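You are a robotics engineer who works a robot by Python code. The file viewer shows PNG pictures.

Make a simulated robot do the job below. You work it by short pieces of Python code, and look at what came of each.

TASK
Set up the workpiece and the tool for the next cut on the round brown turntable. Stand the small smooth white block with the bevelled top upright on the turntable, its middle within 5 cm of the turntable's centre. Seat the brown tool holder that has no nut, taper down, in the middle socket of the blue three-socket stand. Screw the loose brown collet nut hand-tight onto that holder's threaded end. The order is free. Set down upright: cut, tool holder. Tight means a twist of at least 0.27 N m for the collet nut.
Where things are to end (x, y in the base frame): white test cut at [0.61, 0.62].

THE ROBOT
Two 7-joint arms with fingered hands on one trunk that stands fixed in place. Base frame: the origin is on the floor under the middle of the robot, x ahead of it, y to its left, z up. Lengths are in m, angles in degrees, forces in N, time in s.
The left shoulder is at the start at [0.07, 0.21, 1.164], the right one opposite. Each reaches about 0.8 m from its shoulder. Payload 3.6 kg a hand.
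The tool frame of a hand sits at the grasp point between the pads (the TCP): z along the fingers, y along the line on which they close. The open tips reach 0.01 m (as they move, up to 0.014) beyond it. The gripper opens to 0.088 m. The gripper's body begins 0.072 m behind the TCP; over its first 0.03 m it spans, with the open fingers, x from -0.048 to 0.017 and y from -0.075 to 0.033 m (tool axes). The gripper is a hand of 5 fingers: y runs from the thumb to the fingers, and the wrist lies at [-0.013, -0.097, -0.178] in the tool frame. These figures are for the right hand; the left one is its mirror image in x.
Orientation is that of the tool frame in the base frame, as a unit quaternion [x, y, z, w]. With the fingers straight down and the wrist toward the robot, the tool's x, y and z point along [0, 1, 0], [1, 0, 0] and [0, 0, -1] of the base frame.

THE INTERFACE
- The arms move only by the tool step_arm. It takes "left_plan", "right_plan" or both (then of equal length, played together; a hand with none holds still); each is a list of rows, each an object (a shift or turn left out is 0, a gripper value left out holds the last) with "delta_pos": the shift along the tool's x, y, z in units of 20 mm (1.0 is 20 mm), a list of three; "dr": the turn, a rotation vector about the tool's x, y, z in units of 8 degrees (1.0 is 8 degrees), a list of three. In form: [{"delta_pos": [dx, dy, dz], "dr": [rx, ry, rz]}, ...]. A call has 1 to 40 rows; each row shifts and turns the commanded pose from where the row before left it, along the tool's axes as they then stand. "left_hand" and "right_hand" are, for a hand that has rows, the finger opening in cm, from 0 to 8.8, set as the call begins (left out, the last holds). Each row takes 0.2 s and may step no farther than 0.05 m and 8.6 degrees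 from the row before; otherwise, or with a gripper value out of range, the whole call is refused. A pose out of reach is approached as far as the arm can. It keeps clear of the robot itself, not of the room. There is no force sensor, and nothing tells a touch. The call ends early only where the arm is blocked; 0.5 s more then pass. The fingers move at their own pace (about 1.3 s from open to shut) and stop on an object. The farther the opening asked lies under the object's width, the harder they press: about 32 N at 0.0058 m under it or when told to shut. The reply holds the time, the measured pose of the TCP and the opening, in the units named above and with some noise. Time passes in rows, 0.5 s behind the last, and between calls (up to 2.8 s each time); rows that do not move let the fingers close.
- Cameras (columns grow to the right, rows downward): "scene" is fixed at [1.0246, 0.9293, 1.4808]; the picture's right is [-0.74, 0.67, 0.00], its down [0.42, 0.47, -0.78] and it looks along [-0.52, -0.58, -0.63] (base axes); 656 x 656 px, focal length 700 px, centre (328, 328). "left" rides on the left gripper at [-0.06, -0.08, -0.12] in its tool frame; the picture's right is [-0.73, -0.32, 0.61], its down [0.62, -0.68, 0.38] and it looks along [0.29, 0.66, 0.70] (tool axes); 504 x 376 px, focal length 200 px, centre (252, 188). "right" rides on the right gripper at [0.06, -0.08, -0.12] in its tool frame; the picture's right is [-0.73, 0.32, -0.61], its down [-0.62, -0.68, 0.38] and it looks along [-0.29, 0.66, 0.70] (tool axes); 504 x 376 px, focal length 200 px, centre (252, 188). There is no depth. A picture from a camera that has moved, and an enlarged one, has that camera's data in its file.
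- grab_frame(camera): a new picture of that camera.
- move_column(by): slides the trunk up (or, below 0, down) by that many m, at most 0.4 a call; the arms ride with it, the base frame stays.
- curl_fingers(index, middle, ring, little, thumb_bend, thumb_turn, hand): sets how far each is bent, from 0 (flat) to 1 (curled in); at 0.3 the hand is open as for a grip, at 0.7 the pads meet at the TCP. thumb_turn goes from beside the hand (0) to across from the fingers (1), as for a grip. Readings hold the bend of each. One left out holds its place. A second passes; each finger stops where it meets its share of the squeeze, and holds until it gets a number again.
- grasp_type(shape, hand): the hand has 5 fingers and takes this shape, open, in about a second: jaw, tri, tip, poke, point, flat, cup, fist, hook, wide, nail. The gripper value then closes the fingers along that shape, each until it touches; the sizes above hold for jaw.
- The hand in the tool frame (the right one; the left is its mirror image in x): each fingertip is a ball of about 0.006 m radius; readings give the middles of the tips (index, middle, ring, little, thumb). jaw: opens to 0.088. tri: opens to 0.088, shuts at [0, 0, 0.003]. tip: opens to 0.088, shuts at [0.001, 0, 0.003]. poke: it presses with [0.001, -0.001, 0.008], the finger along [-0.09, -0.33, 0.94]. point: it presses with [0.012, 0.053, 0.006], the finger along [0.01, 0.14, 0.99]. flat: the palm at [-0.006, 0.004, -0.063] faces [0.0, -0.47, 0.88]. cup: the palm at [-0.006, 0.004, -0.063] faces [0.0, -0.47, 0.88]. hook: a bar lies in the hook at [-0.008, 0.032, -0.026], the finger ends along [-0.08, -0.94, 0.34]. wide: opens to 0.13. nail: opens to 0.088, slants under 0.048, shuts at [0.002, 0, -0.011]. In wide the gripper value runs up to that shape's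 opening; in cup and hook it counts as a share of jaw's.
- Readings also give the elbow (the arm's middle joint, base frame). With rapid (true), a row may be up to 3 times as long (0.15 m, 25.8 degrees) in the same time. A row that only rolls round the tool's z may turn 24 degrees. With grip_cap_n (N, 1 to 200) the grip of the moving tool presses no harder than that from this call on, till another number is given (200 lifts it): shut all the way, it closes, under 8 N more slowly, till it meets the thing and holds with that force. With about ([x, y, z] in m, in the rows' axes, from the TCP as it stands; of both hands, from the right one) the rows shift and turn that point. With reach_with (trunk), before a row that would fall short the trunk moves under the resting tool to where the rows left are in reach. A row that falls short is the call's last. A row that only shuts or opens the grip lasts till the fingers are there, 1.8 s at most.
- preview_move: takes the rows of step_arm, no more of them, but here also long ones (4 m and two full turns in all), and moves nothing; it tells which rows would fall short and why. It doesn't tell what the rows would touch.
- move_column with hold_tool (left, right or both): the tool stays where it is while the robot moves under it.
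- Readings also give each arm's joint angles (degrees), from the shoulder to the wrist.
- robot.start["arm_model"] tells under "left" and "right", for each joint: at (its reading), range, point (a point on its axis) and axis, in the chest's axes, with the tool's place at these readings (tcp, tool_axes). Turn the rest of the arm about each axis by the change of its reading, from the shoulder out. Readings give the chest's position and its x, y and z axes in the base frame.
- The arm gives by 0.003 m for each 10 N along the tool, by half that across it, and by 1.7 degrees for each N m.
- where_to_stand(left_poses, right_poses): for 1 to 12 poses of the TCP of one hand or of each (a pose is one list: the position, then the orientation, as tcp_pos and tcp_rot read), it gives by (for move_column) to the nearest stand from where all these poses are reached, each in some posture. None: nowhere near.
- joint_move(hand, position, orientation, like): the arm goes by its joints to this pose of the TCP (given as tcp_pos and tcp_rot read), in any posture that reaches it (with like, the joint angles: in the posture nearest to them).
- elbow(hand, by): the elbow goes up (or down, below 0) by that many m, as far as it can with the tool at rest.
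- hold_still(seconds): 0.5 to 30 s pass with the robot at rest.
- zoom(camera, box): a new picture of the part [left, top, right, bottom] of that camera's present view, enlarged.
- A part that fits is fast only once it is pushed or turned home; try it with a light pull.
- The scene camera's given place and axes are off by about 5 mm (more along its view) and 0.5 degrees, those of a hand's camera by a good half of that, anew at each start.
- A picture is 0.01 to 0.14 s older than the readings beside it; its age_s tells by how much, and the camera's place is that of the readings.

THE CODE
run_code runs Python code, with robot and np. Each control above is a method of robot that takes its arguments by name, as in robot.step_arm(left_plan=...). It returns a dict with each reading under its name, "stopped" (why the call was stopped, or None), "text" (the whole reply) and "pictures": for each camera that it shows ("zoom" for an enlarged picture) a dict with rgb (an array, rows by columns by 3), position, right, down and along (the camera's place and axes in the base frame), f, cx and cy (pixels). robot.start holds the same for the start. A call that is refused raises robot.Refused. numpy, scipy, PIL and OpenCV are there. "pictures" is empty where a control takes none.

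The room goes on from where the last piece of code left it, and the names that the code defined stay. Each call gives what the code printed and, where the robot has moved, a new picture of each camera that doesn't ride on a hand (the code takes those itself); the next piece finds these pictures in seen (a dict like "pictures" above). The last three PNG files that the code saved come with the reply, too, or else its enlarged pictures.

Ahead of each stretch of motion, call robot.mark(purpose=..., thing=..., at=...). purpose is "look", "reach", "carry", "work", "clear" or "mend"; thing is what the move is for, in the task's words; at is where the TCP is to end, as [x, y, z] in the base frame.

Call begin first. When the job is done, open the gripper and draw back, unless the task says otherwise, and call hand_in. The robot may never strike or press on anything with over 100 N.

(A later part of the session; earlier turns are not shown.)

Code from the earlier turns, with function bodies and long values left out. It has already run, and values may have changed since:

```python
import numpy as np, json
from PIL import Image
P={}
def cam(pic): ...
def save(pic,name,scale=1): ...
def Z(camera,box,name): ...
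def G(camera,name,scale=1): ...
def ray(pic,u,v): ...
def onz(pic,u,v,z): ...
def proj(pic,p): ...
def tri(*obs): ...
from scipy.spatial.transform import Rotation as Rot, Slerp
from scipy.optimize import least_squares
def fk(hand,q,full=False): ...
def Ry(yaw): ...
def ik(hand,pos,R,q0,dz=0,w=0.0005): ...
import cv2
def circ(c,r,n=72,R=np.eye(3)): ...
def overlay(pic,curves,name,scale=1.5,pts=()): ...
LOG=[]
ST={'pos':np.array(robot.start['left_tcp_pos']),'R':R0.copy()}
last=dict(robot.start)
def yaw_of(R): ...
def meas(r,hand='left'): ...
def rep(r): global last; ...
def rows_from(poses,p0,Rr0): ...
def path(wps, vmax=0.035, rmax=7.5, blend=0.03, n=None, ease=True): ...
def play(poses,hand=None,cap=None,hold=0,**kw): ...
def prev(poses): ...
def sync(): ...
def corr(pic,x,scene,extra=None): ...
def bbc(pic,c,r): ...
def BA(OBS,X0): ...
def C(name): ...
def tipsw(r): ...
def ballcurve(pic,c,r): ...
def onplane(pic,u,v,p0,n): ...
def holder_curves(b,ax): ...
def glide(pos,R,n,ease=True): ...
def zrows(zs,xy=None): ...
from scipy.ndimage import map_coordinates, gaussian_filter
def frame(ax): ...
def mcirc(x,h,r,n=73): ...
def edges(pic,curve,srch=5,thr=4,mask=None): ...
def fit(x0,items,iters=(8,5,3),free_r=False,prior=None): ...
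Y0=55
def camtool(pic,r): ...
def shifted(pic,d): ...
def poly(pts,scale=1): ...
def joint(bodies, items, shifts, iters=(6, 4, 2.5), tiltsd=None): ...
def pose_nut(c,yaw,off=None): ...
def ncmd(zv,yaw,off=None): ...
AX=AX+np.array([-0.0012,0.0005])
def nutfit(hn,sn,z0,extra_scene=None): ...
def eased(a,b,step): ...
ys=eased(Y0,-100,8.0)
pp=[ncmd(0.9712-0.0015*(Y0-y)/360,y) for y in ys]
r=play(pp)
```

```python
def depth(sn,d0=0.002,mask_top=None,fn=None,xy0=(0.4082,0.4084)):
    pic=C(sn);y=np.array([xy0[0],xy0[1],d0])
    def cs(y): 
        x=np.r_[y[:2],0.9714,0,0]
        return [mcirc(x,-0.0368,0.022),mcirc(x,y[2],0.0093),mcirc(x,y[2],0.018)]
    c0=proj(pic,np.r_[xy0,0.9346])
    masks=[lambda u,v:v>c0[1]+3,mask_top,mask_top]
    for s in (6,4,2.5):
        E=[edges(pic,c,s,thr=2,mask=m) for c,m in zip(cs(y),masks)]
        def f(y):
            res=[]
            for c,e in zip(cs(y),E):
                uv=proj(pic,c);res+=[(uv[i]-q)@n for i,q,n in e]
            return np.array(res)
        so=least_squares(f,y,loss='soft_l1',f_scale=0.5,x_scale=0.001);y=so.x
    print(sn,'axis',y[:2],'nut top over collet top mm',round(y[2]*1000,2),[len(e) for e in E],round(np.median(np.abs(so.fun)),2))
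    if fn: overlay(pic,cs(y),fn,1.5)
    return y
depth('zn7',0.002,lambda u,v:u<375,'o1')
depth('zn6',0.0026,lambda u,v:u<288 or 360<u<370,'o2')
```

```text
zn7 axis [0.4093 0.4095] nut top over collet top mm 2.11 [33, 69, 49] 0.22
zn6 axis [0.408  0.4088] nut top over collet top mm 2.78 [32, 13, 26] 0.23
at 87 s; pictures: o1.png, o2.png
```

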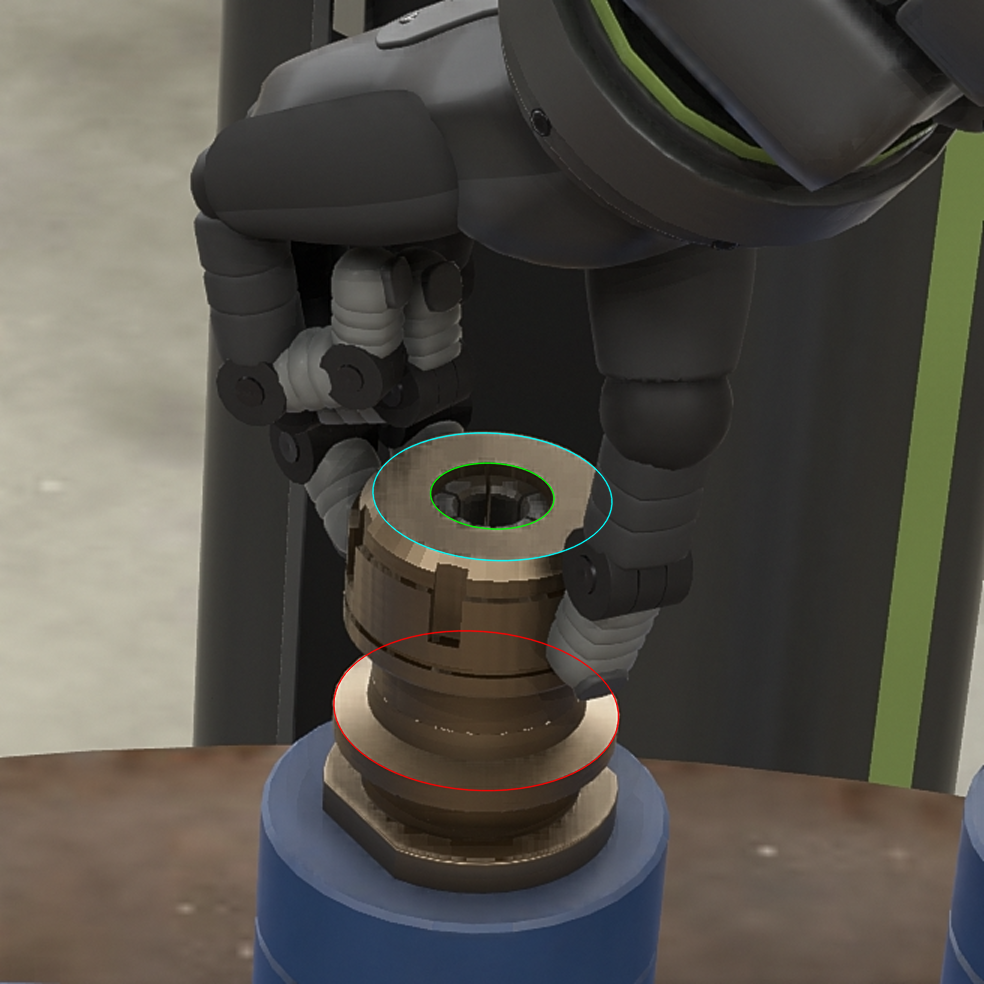

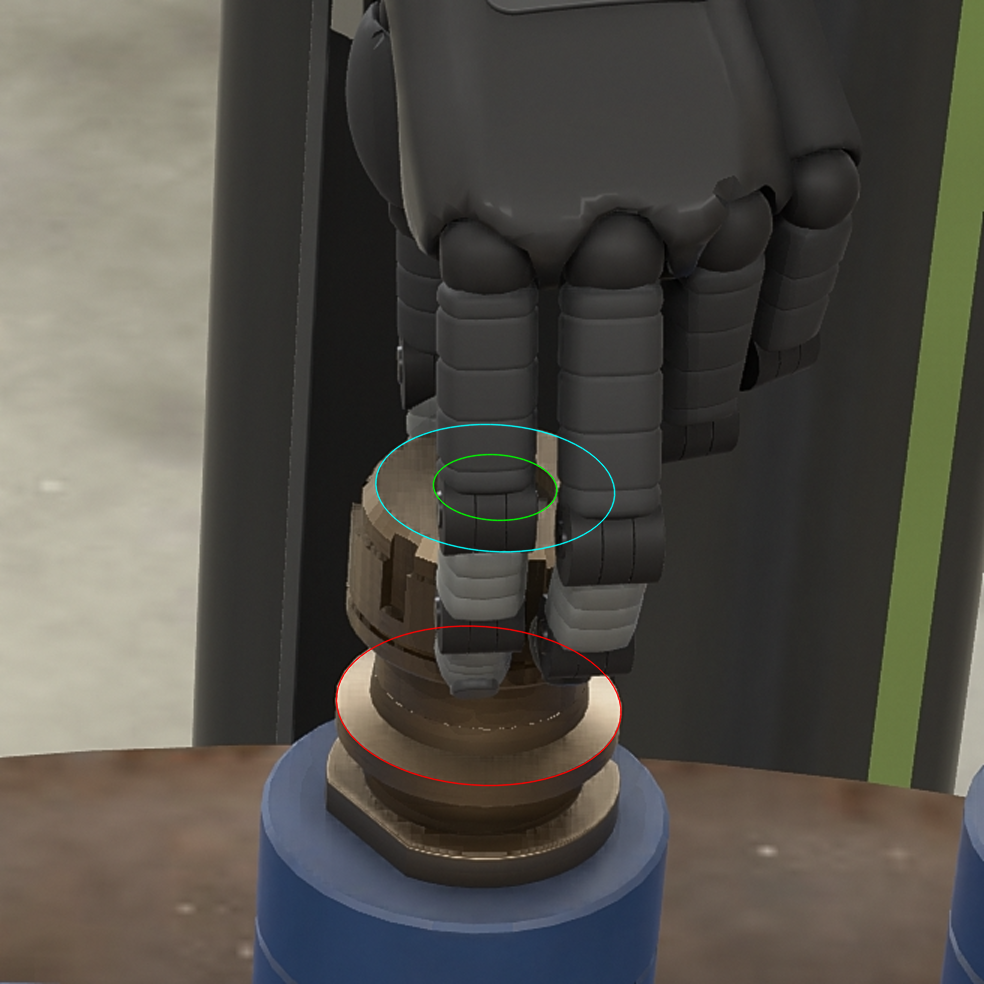

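```python
TILT=np.eye(3);AX=AX+np.array([0.0003,0]);NOFF=np.array([0.0,-0.0025,-0.0075])
def play_about(poses,hand=None,cap=None,hold=0):
    poses=list(poses);poses+=[poses[-1]]*hold
    ap=[(p+R@NOFF,R) for p,R in poses]
    rows=rows_from(ap,ST['pos']+ST['R']@NOFF,ST['R'])
    for row in rows:
        for k in('delta_pos','dr'): row[k]=[0.0 if abs(v)<1e-7 else v for v in row[k]]
    a=dict(left_plan=rows,about=[float(v) for v in NOFF])
    if hand is not None:a['left_hand']=hand
    if cap is not None:a['grip_cap_n']=cap
    r=robot.step_arm(**a);ST['pos']=poses[-1][0].copy();ST['R']=poses[-1][1].copy();rep(r);return r
def back(y1,y0,zn):
    r=play([],hand=5.8,hold=1)
    if r['left_grip_width']<0.05: r=play([],hold=2)
    ys=eased(y1+6,y0,20)
    return play_about([ncmd(zn,y1+6)]+[ncmd(zn,y) for y in ys])
def stroke(y0,y1,zn,press=0.0028,cap=15,step=14):
    r=play([],hand=0,cap=cap,hold=3);print(r['left_fingertips'])
    z=zn-press
    ys=eased(y0-8,y1,step)
    pp=[ncmd(zn-press*0.6,y0-2),ncmd(z,y0-8)]+[ncmd(z,y) for y in ys]
    r=play_about(pp);print(r['left_fingertips']);return r
def look(tag):
    Z('left',[222,185,374,298],tag+'_w');save(P[tag+'_w'],tag+'_w.png',2)
    Z('scene',[352,195,462,305],tag+'_s');save(P[tag+'_s'],tag+'_s.png',1.5)
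r=back(-100,Y0,0.9735)
Z('scene',[352,195,462,305],'k1_b')
if r['stopped'] is None and np.linalg.norm(meas(r)[0]-ST['pos'])<0.005:
    r=stroke(Y0,-115,0.9735)
    look('k2')
```

```text
t 88.5 stop None pos [0.4084 0.4086 0.9644] err mm [-2.1  0.3  1.4] yaw -99.77 roterr [-0.23  0.03  0.24] w 0.058
   q [86.3, 75.9, -112.9, 82.2, 133.4, -71.0, -110.8] chest [0.0032, 0.001, 1.2896] bend [0.44, 0.44, 0.96, 0.97, 0.43, 0.99]
t 91.3 stop None pos [0.4102 0.4133 0.9671] err mm [-1.8  0.5  1.2] yaw 55.09 roterr [-0.11  0.03  0.09] w 0.0581
   q [82.8, 81.6, -112.5, 123.5, 34.4, -77.5, 113.2] chest [0.0029, 0.0014, 1.2926] bend [0.44, 0.44, 0.95, 0.96, 0.43, 0.99]
t 93.3 stop None pos [0.41   0.4131 0.967 ] err mm [-2.   0.3  1.1] yaw 55.2 roterr [0.03 0.11 0.2 ] w 0.0325
   q [82.8, 81.5, -112.5, 123.5, 34.4, -77.7, 113.2] chest [0.0029, 0.0016, 1.2926] bend [0.56, 0.57, 0.98, 0.99, 0.55, 1.0]
[[-0.0084, 0.0203, 0.0035], [0.0083, 0.0214, 0.0031], [0.0207, -0.0057, -0.0505], [0.0302, -0.0054, -0.0556], [-0.0002, -0.0266, 0.0026]]
t 97.1 stop None pos [0.4091 0.4069 0.9653] err mm [-0.5 -1.5  2.2] yaw -114.71 roterr [-0.07 -0.34  0.29] w 0.0302
   q [87.0, 71.4, -113.5, 79.3, 130.0, -78.7, -119.6] chest [0.0031, 0.0014, 1.2896] bend [0.57, 0.57, 1.0, 1.0, 0.55, 1.0]
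[[-0.0072, 0.0197, 0.003], [0.0081, 0.0208, 0.0027], [0.0206, -0.004, -0.055], [0.0307, -0.0044, -0.0593], [0.0011, -0.0259, 0.0038]]
at 97 s; pictures: scene, k1_b.png, k2_w.png, k2_s.png
```

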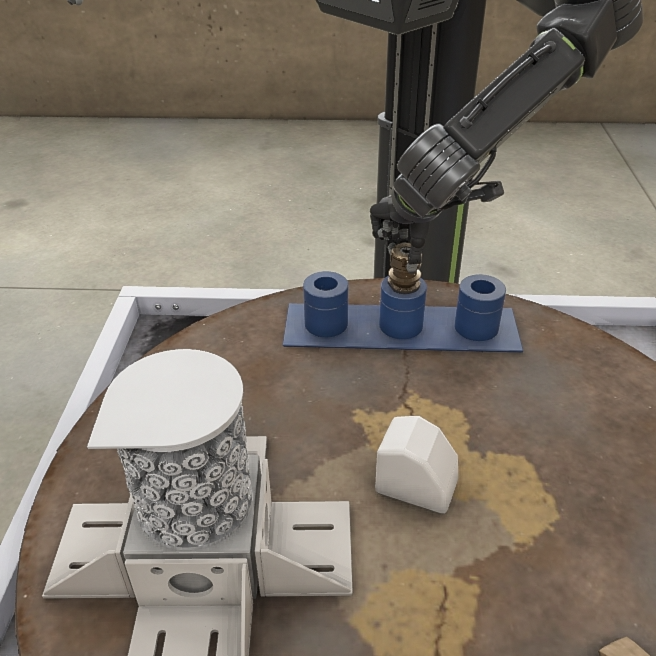

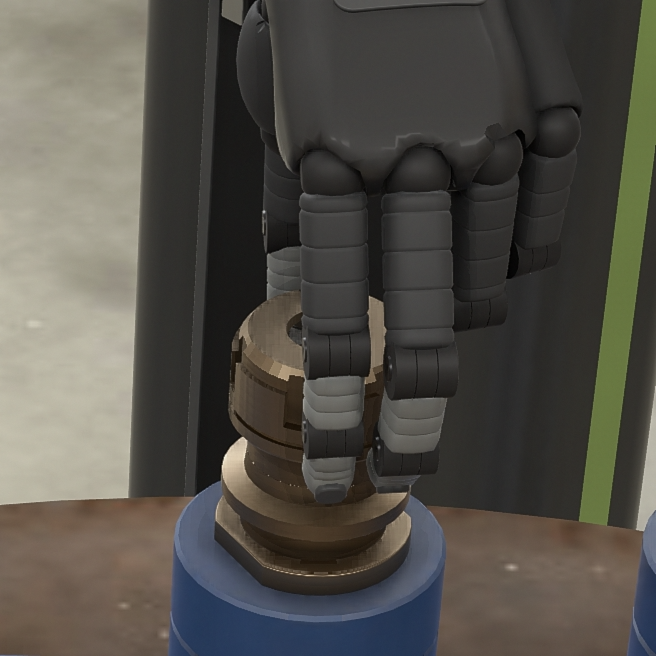

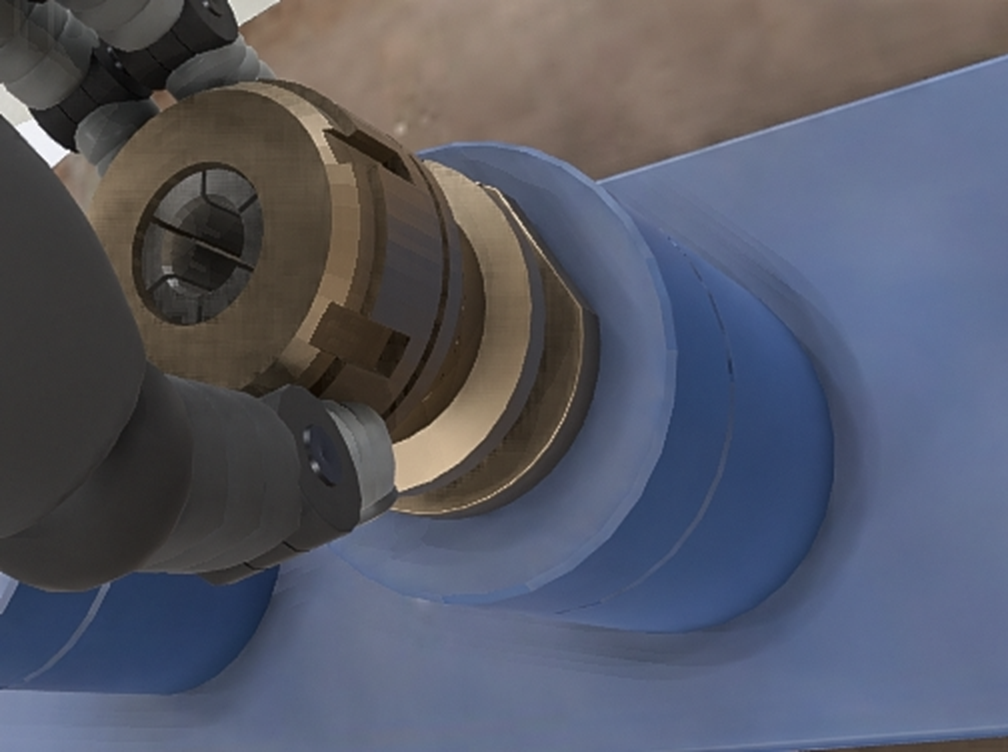

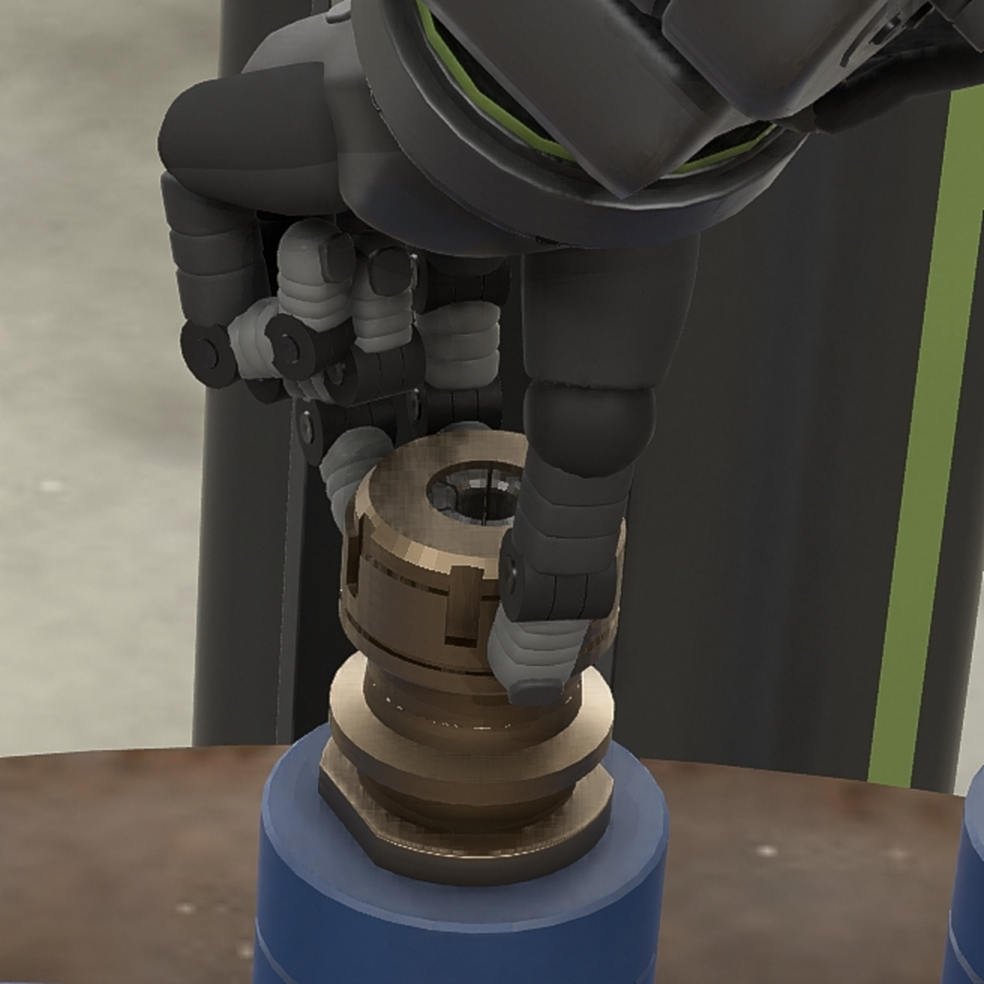

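```python
y=depth('k2_s',0.0014,lambda u,v:u<335,xy0=(0.409,0.408))
r=back(-115,Y0,0.9728)
if r['stopped'] is None and np.linalg.norm(meas(r)[0]-ST['pos'])<0.005:
    r=stroke(Y0,-115,0.9728)
    look('k3')
    y=depth('k3_s',0.0007,lambda u,v:u<335,xy0=(0.409,0.408))
```

```text
k2_s axis [0.4084 0.4079] nut top over collet top mm 1.37 [33, 42, 37] 0.2
t 98.8 stop None pos [0.4082 0.4081 0.9638] err mm [-1.4 -0.3  0.7] yaw -114.82 roterr [-0.05 -0.22  0.18] w 0.0604
   q [86.8, 71.4, -113.6, 79.3, 129.9, -78.7, -119.7] chest [0.0048, 0.001, 1.2887] bend [0.43, 0.43, 0.96, 0.97, 0.43, 0.99]
t 101.7 stop None pos [0.411  0.4122 0.9656] err mm [-1.  -0.6  0.4] yaw 54.98 roterr [-0.21 -0.29 -0.02] w 0.0604
   q [82.4, 81.5, -112.3, 123.7, 33.9, -77.4, 113.5] chest [0.0033, 0.0018, 1.2922] bend [0.43, 0.43, 0.95, 0.96, 0.43, 0.99]
t 103.9 stop None pos [0.4115 0.4137 0.9654] err mm [-0.5  0.9  0.2] yaw 54.98 roterr [ 0.14  0.07 -0.02] w 0.0306
   q [82.5, 81.2, -112.3, 123.4, 34.3, -77.9, 113.2] chest [0.0035, 0.0018, 1.2915] bend [0.58, 0.58, 0.98, 0.99, 0.54, 1.0]
[[-0.008, 0.0194, 0.0035], [0.0064, 0.018, 0.0035], [0.0212, -0.0062, -0.0504], [0.0299, -0.0069, -0.055], [0.0006, -0.0282, 0.003]]
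t 107.5 stop None pos [0.408  0.4087 0.963 ] err mm [-1.6  0.3  0.6] yaw -114.82 roterr [0.   0.   0.18] w 0.0306
   q [86.2, 71.0, -113.2, 78.6, 130.0, -79.2, -119.9] chest [0.0034, 0.0004, 1.2908] bend [0.58, 0.58, 1.0, 1.0, 0.55, 1.0]
[[-0.0067, 0.0197, 0.0031], [0.0066, 0.0192, 0.0027], [0.0202, -0.0044, -0.0559], [0.0307, -0.0053, -0.0589], [0.0012, -0.0284, 0.0017]]
k3_s axis [0.4087 0.41  ] nut top over collet top mm 0.7 [33, 34, 36] 0.21
at 108 s; pictures: scene, k3_w.png, k3_s.png
```

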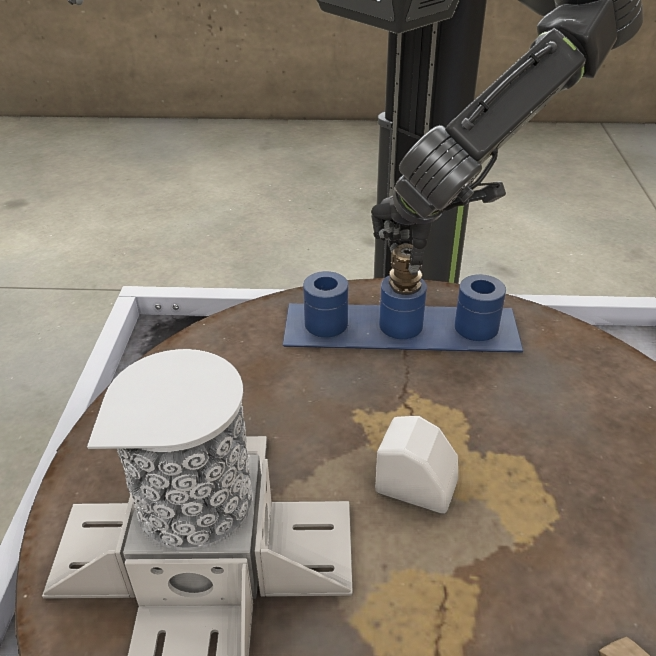

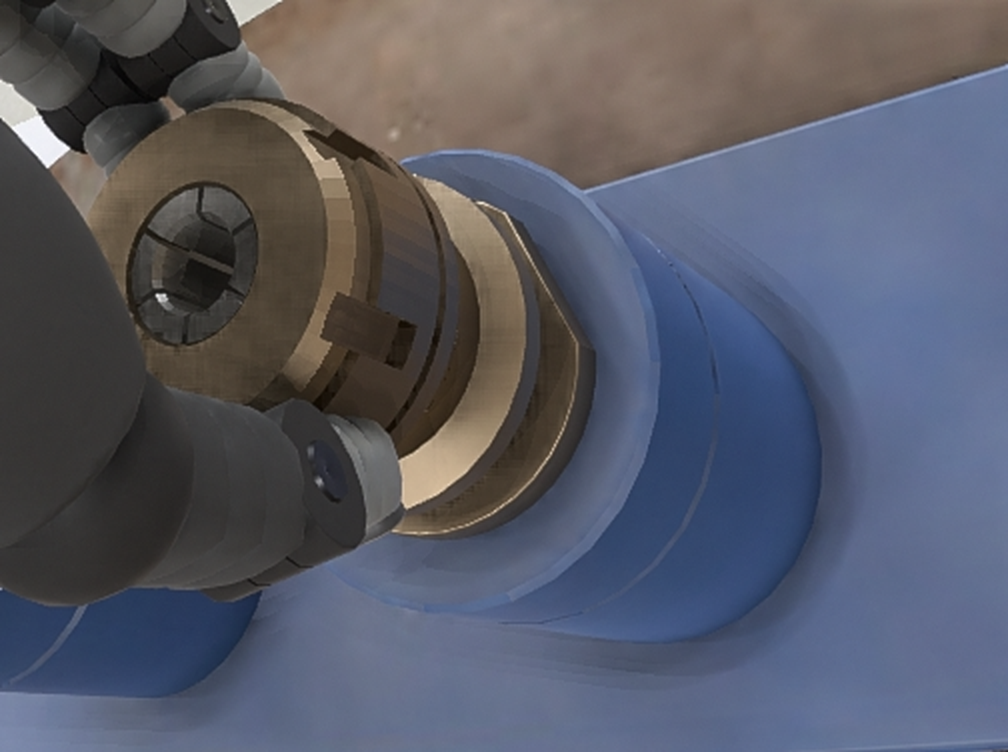

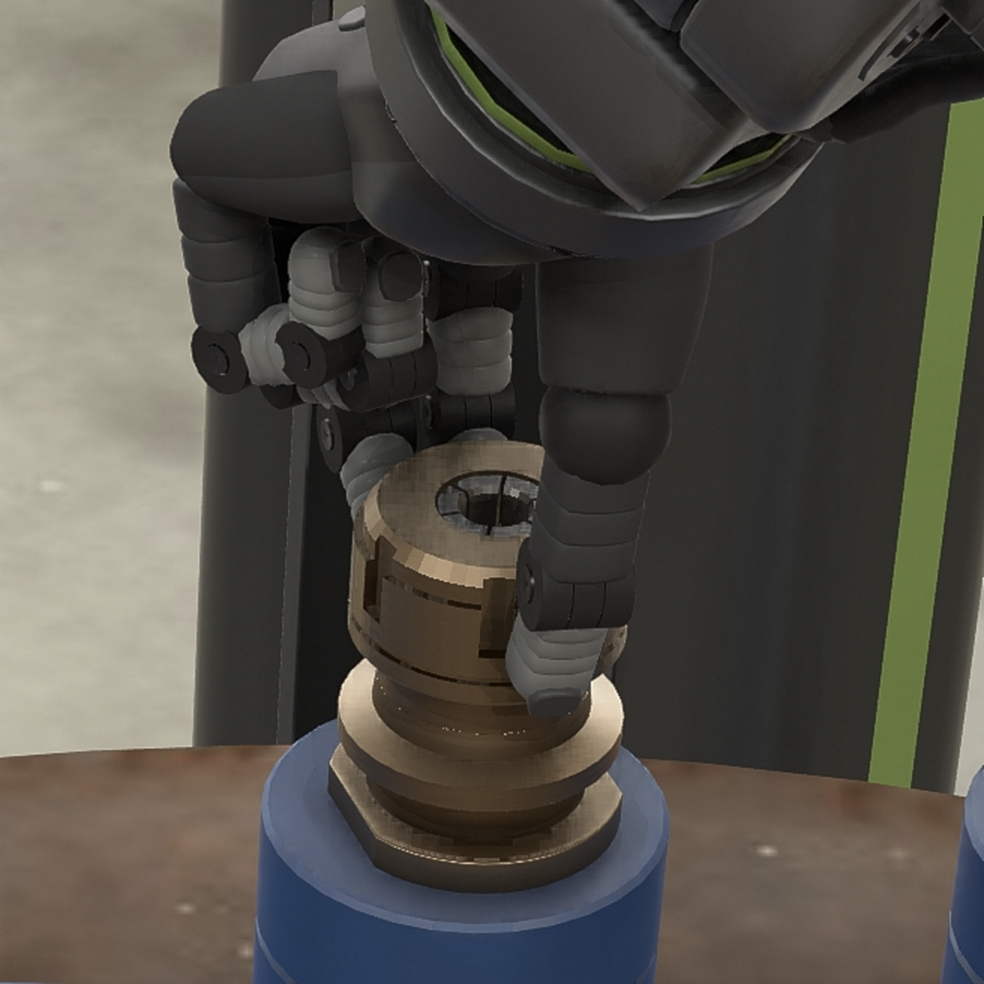

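```python
r=back(-115,Y0,0.9721)
if r['stopped'] is None and np.linalg.norm(meas(r)[0]-ST['pos'])<0.005:
    r=stroke(Y0,-115,0.9721,press=0.0035)
    look('k4')
    y=depth('k4_s',0.0,lambda u,v:u<335,xy0=(0.409,0.409))
```

```text
t 109.3 stop None pos [0.4081 0.4088 0.9627] err mm [-1.5  0.4  0.3] yaw -114.96 roterr [0.02 0.11 0.04] w 0.0574
   q [86.1, 70.9, -113.2, 78.4, 129.9, -79.2, -120.0] chest [0.0037, 0.0027, 1.2907] bend [0.44, 0.43, 0.96, 0.96, 0.44, 0.99]
t 112.2 stop None pos [0.4104 0.4112 0.9657] err mm [-1.6 -1.6  1.2] yaw 54.98 roterr [-0.18 -0.18 -0.02] w 0.0573
   q [84.1, 81.5, -114.3, 123.6, 33.9, -77.0, 113.8] chest [0.0035, 0.0015, 1.2926] bend [0.44, 0.43, 0.95, 0.96, 0.44, 0.99]
t 114.2 stop None pos [0.4106 0.4109 0.9657] err mm [-1.4 -1.9  1.2] yaw 54.83 roterr [-0.03 -0.11 -0.17] w 0.0331
   q [84.1, 81.3, -114.3, 123.5, 34.0, -77.1, 113.6] chest [0.0036, 0.0013, 1.2926] bend [0.55, 0.56, 0.99, 1.0, 0.55, 1.0]
[[-0.0071, 0.0217, 0.0029], [0.0072, 0.0222, 0.0032], [0.0214, -0.0063, -0.0513], [0.0304, -0.0072, -0.0554], [0.0, -0.0248, 0.0031]]
t 118.1 stop None pos [0.4077 0.4087 0.9628] err mm [-1.9  0.3  1.8] yaw -114.82 roterr [ 0.11 -0.02  0.18] w 0.0314
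   q [86.1, 71.0, -113.0, 78.4, 129.8, -79.2, -119.9] chest [0.0039, 0.0017, 1.2897] bend [0.58, 0.57, 1.0, 1.0, 0.55, 1.0]
[[-0.0077, 0.0191, 0.0033], [0.0066, 0.0216, 0.0036], [0.0212, -0.0043, -0.055], [0.0314, -0.0043, -0.0585], [-0.0005, -0.0259, 0.0019]]
k4_s axis [0.4104 0.4086] nut top over collet top mm 0.57 [32, 30, 39] 0.18
at 118 s; pictures: scene, k4_w.png, k4_s.png
```

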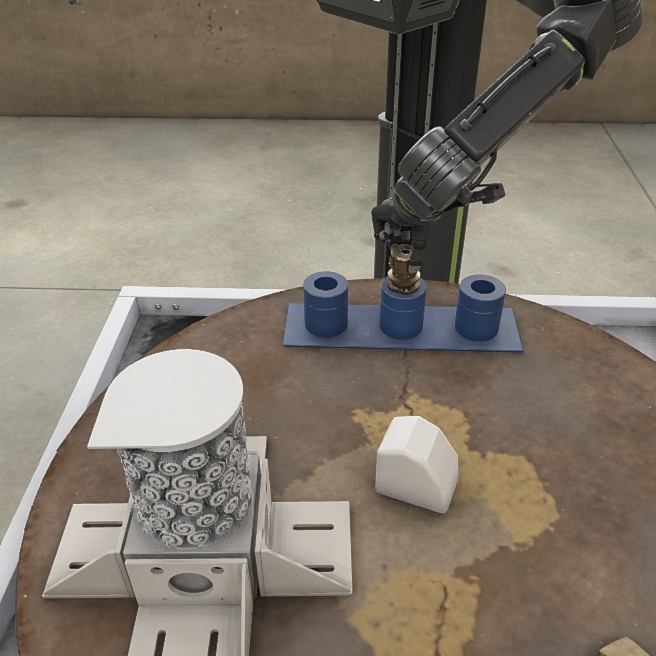

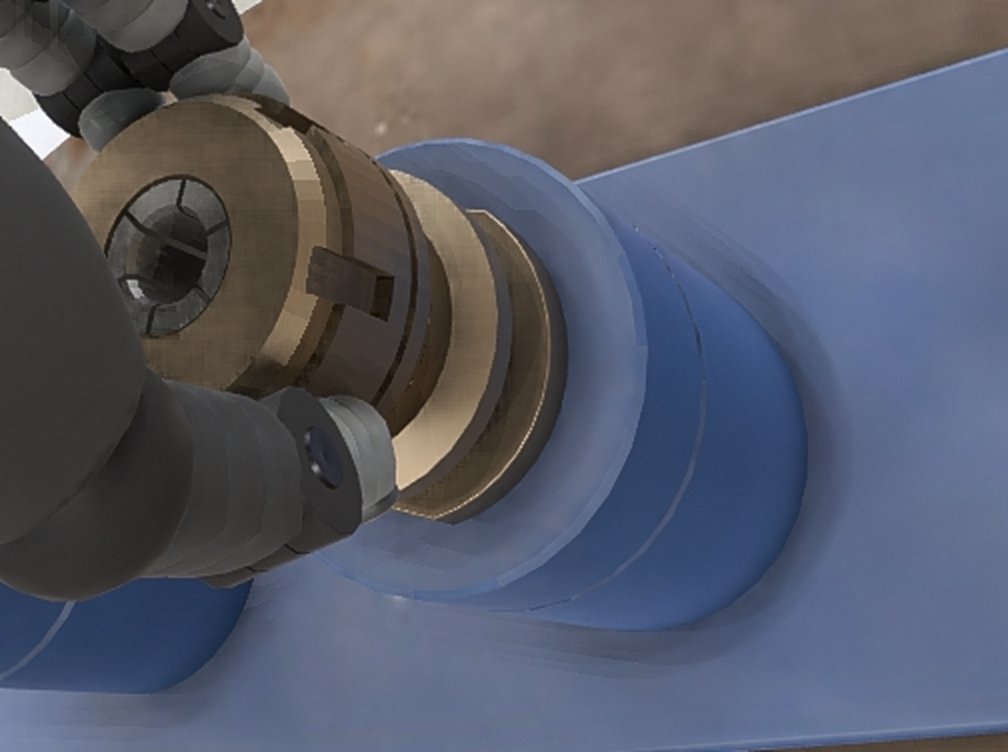

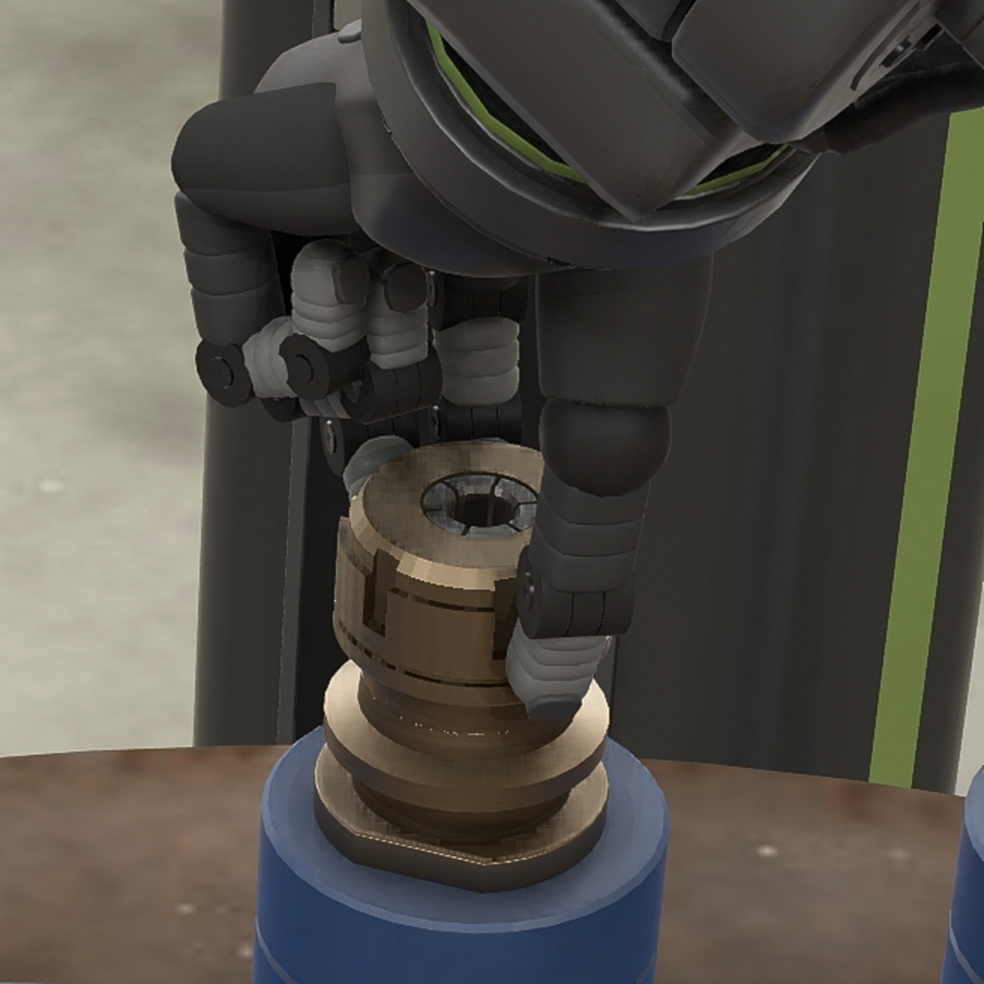

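```python
def RR(az,pitch,roll=0):
    a,p=np.radians([az,pitch])
    z=np.array([np.cos(a)*np.cos(p),np.sin(a)*np.cos(p),-np.sin(p)])
    y=np.array([np.sin(a),-np.cos(a),0]);x=np.cross(y,z)
    return np.array([x,y,z]).T@Rot.from_euler('z',roll,degrees=True).as_matrix()
def pose7(p,R): return [float(v) for v in p]+[float(v) for v in Rot.from_matrix(R).as_quat()]
G0=np.array([0.410,0.4095,0.932])
print(RR(65,0))
for az in (55,65,75,90,105):
    for pitch in (0,10,20):
        r=robot.where_to_stand(right_poses=[pose7(G0,RR(az,pitch))])
        print(az,pitch,r['text'][:200].replace('\n',' | '))
```

```text
[[ 0.      0.9063  0.4226]
 [ 0.     -0.4226  0.9063]
 [ 1.      0.      0.    ]]
55 0 by: None
55 10 by: None
55 20 by: None
65 0 by: None
65 10 by: None
65 20 by: None
75 0 by: None
75 10 by: None
75 20 by: None
90 0 by: None
90 10 by: None
90 20 by: None
105 0 by: -0.3
105 10 by: -0.3
105 20 by: -0.3
at 118 s; pictures: scene
```

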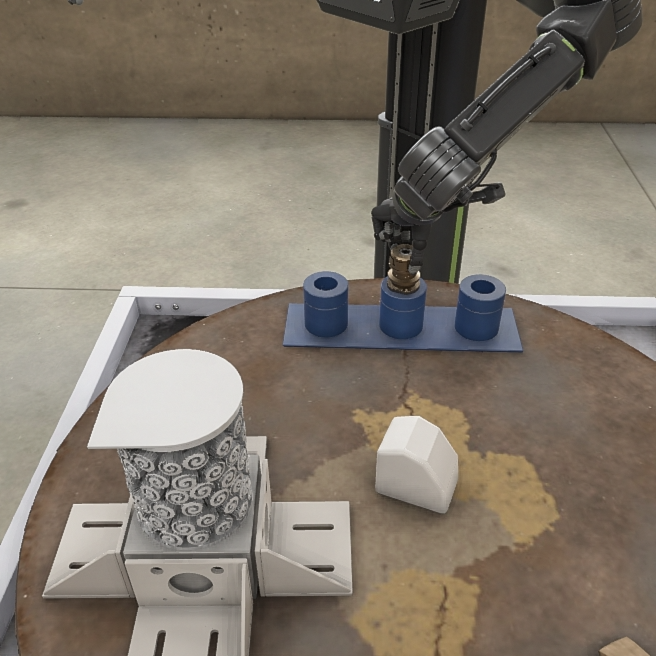

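```python
for az in (75,90,100,110,120,135):
    line=[]
    for pitch in (0,20,40,60):
        for roll in (-30,0,30,60,90):
            r=robot.where_to_stand(right_poses=[pose7(G0,RR(az,pitch,roll))])
            t=r['text'].split('by:')[1].split()[0]
            line.append(t if t!='None' else '--')
        line.append('|')
    print(az,' '.join(line))
```

```text
75 -- -- -- -- -- | -- -- -- -- -- | -- -- -- -- -- | -- -- -- -- -- |
90 -0.4 -- -0.3 -0.3 -- | -0.3 -- -- -- -- | -- -- -- -- -- | -- -- -- -- -- |
100 -0.4 -0.3 -0.3 -0.3 -- | -0.3 -0.3 -- -- -- | -0.3 -- -- -- -- | -- -- -- -- -- |
110 -0.4 -0.3 -0.3 -0.3 -- | -0.3 -0.3 -- -- -- | -0.3 -- -- -- -- | -- -- -- -- -- |
120 -0.4 -0.3 -0.3 -- -- | -0.3 -0.3 -- -- -- | -- -- -- -- -- | -- -- -- -- -- |
135 -- -- -- -- -- | -- -- -- -- -- | -- -- -- -- -- | -- -- -- -- -- |
at 118 s; pictures: scene
```

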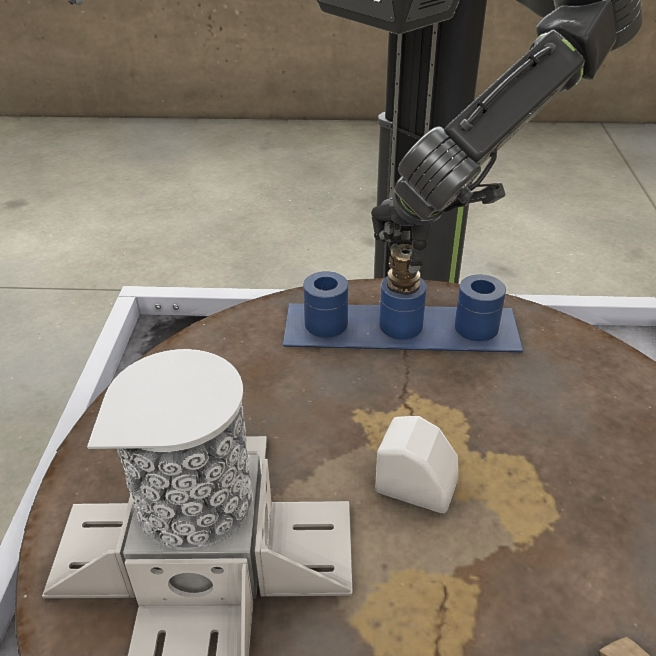

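```python
def nutpose(hn,scale_mask=None):
    pic=C(hn);p,R=meas(last)
    pic=shifted(pic,p+R@np.array([-0.0601,-0.0796,-0.1199])-P[hn]['position'])
    return pic,p,R
def fitnut(hn,r=None,guess=None,fn=None):
    r=r or last;p,R=meas(r);pic=C(hn)
    pic=shifted(pic,p+R@np.array([-0.0601,-0.0796,-0.1199])-P[hn]['position'])
    u,v=guess
    c=onz(pic,u,v,p[2]+0.0078)
    x0=np.r_[c,0,0]
    mk=lambda uu,vv:(uu>u-15 and vv<v+35 and not(uu<u+25 and vv>v))
    x,_,n,e=fit(x0,[(pic,0,0.0093,None),(pic,0,0.018,mk)],iters=(6,4,2.5,2),prior=(x0,np.array([0.01,0.01,0.003,0.004,0.004])))
    if fn: overlay(pic,[mcirc(x,0,0.0093),mcirc(x,0,0.018),mcirc(x,-0.0215,0.0211)],fn,2)
    print(hn,'nut in tool mm',np.round(R.T@(x[:3]-p)*1000,1),n,round(e,2))
    return pic,x
def unwrap(pic,x,bands):
    a=np.radians(np.arange(0,360,0.25));rowsl=[]
    for (h0,r0),(h1,r1),n in bands:
        for t in np.linspace(0,1,n):
            h=h0+(h1-h0)*t;r=r0+(r1-r0)*t
            pts=x[:3]+np.c_[r*np.cos(a),r*np.sin(a),h+0*a];uv=proj(pic,pts)
            rowsl.append(np.stack([map_coordinates(pic['rgb'][...,c].astype(float),[uv[:,1]-0.5,uv[:,0]-0.5],order=1) for c in range(3)],-1))
        rowsl+=[np.zeros((len(a),3))+255]*2
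    im=np.ascontiguousarray(np.clip(np.array(rowsl)*1.5,0,255).astype(np.uint8))
    for d in range(0,360,10):
        cv2.line(im,(d*4,0),(d*4,8),(255,0,0),1)
        if d%20==0: cv2.putText(im,str(d),(d*4+2,18),0,0.4,(255,255,0),1)
    return im
BANDS=[((-0.0006,0.005),(-0.0006,0.009),50),((0,0.018),(-0.0025,0.0203),25),((-0.005,0.0211),(-0.016,0.0211),50),((-0.0505,0.019),(-0.0505,0.024),40)]
pic,x=fitnut('k4_w',guess=(84,128),fn='o1')
U4=unwrap(pic,x,BANDS)
k3r=[r for r in LOG if abs(r['t']-107.5)<0.11][0]
pic,x=fitnut('k3_w',k3r,guess=(96,132))
U3=unwrap(pic,x,BANDS)
Image.fromarray(np.vstack([U3,U4])).save('o2.png')
```

```text
k4_w nut in tool mm [ 1.4 -2.7 -8.7] [51, 25] 0.16
k3_w nut in tool mm [-0.6 -4.5 -7.6] [68, 26] 0.22
at 118 s; pictures: o1.png, o2.png
```

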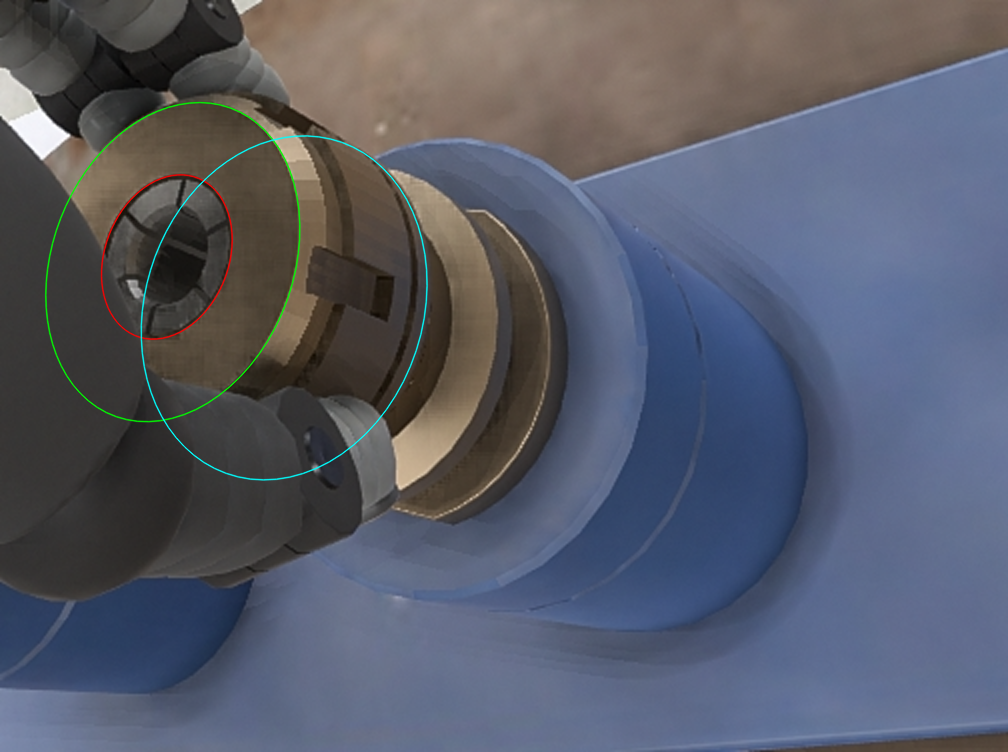

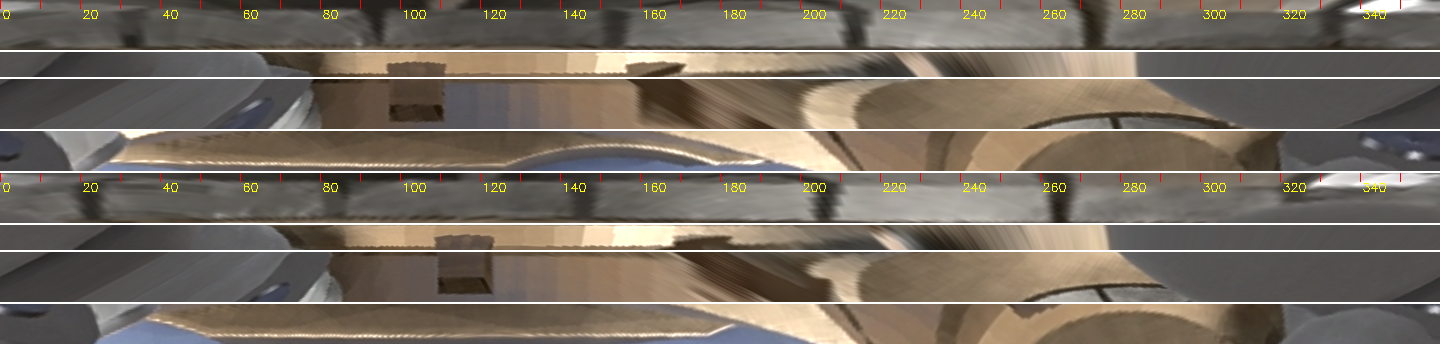

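```python
ZN=0.972
r=back(-115,-10,ZN)
r=play([],hand=0,cap=28,hold=6);print(r['left_fingertips'])
Z('left',[222,185,374,298],'m0_w');rm0=r
r=play_about([ncmd(ZN-d,-10) for d in (0.003,0.007,0.010,0.012)]+[ncmd(ZN-0.012,y) for y in (-13,-18,-23,-28,-32,-35)]);print(r['left_fingertips'])
look('m1');rm1=r
```

```text
t 119.6 stop None pos [0.408  0.4077 0.9614] err mm [-1.6 -0.7  0.4] yaw -115.07 roterr [ 0.02  0.11 -0.07] w 0.0578
   q [86.0, 70.9, -113.0, 78.5, 129.8, -79.1, -119.9] chest [0.0038, 0.0023, 1.2902] bend [0.44, 0.44, 0.96, 0.97, 0.44, 0.99]
t 122.0 stop None pos [0.4113 0.4102 0.9656] err mm [-1.8 -0.1  1.2] yaw -9.98 roterr [ 0.07 -0.09  0.02] w 0.0575
   q [80.3, 95.4, -109.1, 116.7, 59.2, -29.0, 26.9] chest [0.0032, 0.0014, 1.2868] bend [0.44, 0.44, 0.95, 0.96, 0.44, 0.99]
t 124.5 stop None pos [0.4115 0.4101 0.9657] err mm [-1.6 -0.2  1.3] yaw -9.98 roterr [0.   0.   0.02] w 0.0297
   q [80.3, 95.4, -109.0, 116.7, 59.2, -29.1, 27.0] chest [0.0035, 0.0016, 1.2868] bend [0.55, 0.56, 1.0, 1.0, 0.55, 1.0]
[[-0.0082, 0.0231, 0.0029], [0.0078, 0.0217, 0.0028], [0.0209, -0.0067, -0.0542], [0.03, -0.0063, -0.0577], [-0.0004, -0.0236, 0.0024]]
t 127.0 stop None pos [0.4122 0.4107 0.9601] err mm [-0.5  1.4  7.7] yaw -34.56 roterr [-0.1  -0.31  0.44] w 0.0296
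   q [78.2, 92.6, -106.5, 106.7, 104.8, -28.9, -35.4] chest [0.0021, 0.001, 1.2876] bend [0.56, 0.58, 1.0, 1.0, 0.55, 1.0]
[[-0.0072, 0.0221, 0.0028], [0.0084, 0.0196, 0.0021], [0.0206, -0.0042, -0.0548], [0.032, -0.0043, -0.0591], [-0.0021, -0.0237, 0.002]]
at 127 s; pictures: scene, m0_w.png, m1_w.png, m1_s.png
```

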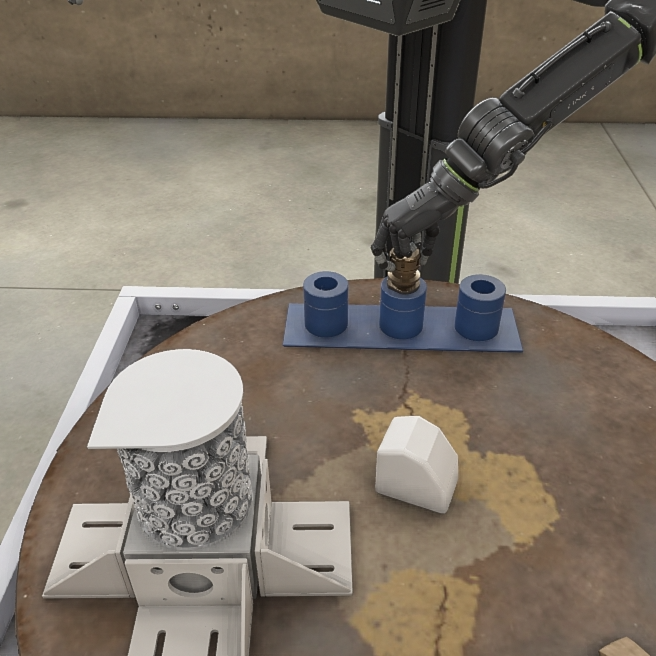

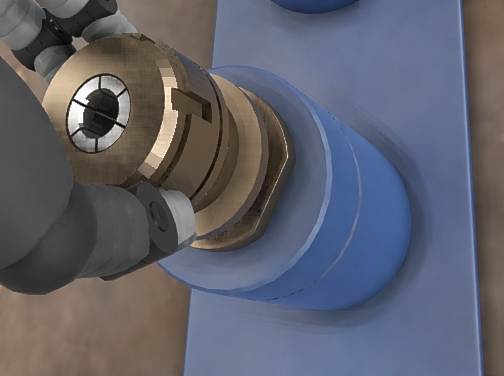

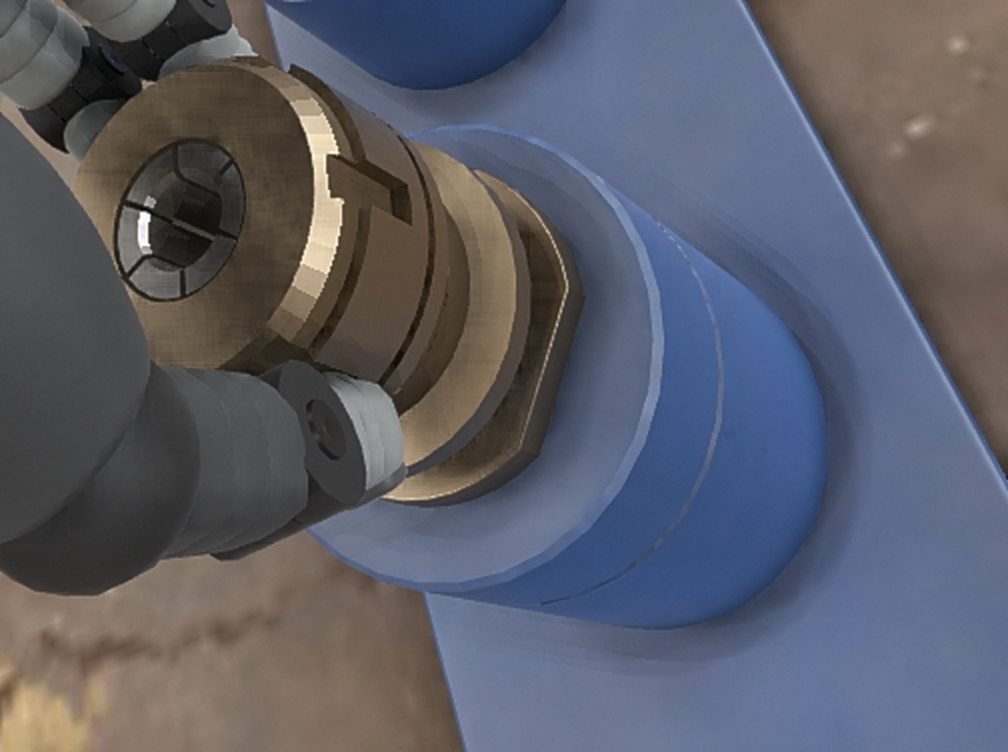

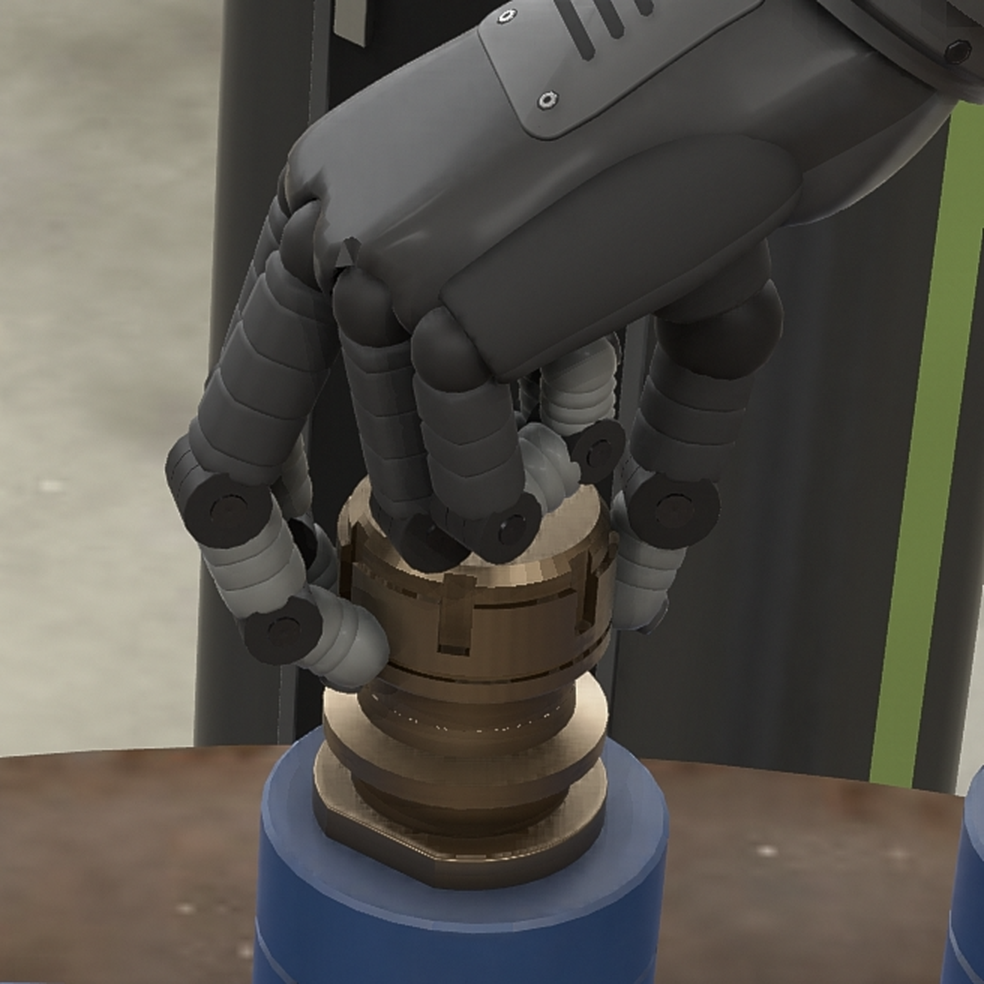

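```python
pic,x=fitnut('m0_w',rm0,guess=(98,113));Ua=unwrap(pic,x,BANDS)
pic,x=fitnut('m1_w',rm1,guess=(90,110),fn='o1');Ub=unwrap(pic,x,BANDS)
Image.fromarray(np.vstack([Ua,Ub])[:,560:1240]).resize((1360,688),Image.LANCZOS).save('o2.png')
print(rm1['text'])
```

```text
m0_w nut in tool mm [-1.3  0.8 -4.1] [57, 20] 0.41
m1_w nut in tool mm [-2.2 -0.2 -8.7] [70, 27] 0.29
t: 127.0
left_tcp_pos: [0.4122, 0.4107, 0.9601]
left_tcp_rot: [0.885, 0.465, 0.002, 0.002]
left_grip_width: 0.0296
left_shape: tri
left_bend: [0.56, 0.58, 1.0, 1.0, 0.55, 1.0]
left_fingertips: [[-0.0072, 0.0221, 0.0028], [0.0084, 0.0196, 0.0021], [0.0206, -0.0042, -0.0548], [0.032, -0.0043, -0.0591], [-0.0021, -0.0237, 0.002]]
left_joint angles: [78.2, 92.6, -106.5, 106.7, 104.8, -28.9, -35.4]
left_elbow: [0.0825, 0.5154, 1.2762]
right_tcp_pos: [0.569, 0.0033, 1.2595]
right_tcp_rot: [0.707, 0.707, 0.0, 0.0]
right_grip_width: 0.0876
right_shape: jaw
right_bend: [0.3, 0.3, 0.3, 0.3, 0.3, 0.97]
right_fingertips: [[0.0049, 0.0491, 0.0015], [-0.0093, 0.0505, 0.0033], [-0.024, 0.0502, 0.0014], [-0.0363, 0.0483, -0.0162], [-0.0003, -0.0494, 0.0008]]
right_joint angles: [116.4, 17.1, -97.5, 87.8, -99.9, 79.0, -107.7]
right_elbow: [0.3395, -0.2715, 1.4176]
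left joints allow a turn about the tool's z of: [110.0, 0.0]
trunk travel left (down, up): [-0.822, 0.118]
chest position: [0.0021, 0.001, 1.2876]
chest axes: [[1.0, -0.0002, -0.0014], [0.0002, 1.0, -0.001], [0.0014, 0.001, 1.0]]
at 127 s; pictures: o1.png, o2.png
```

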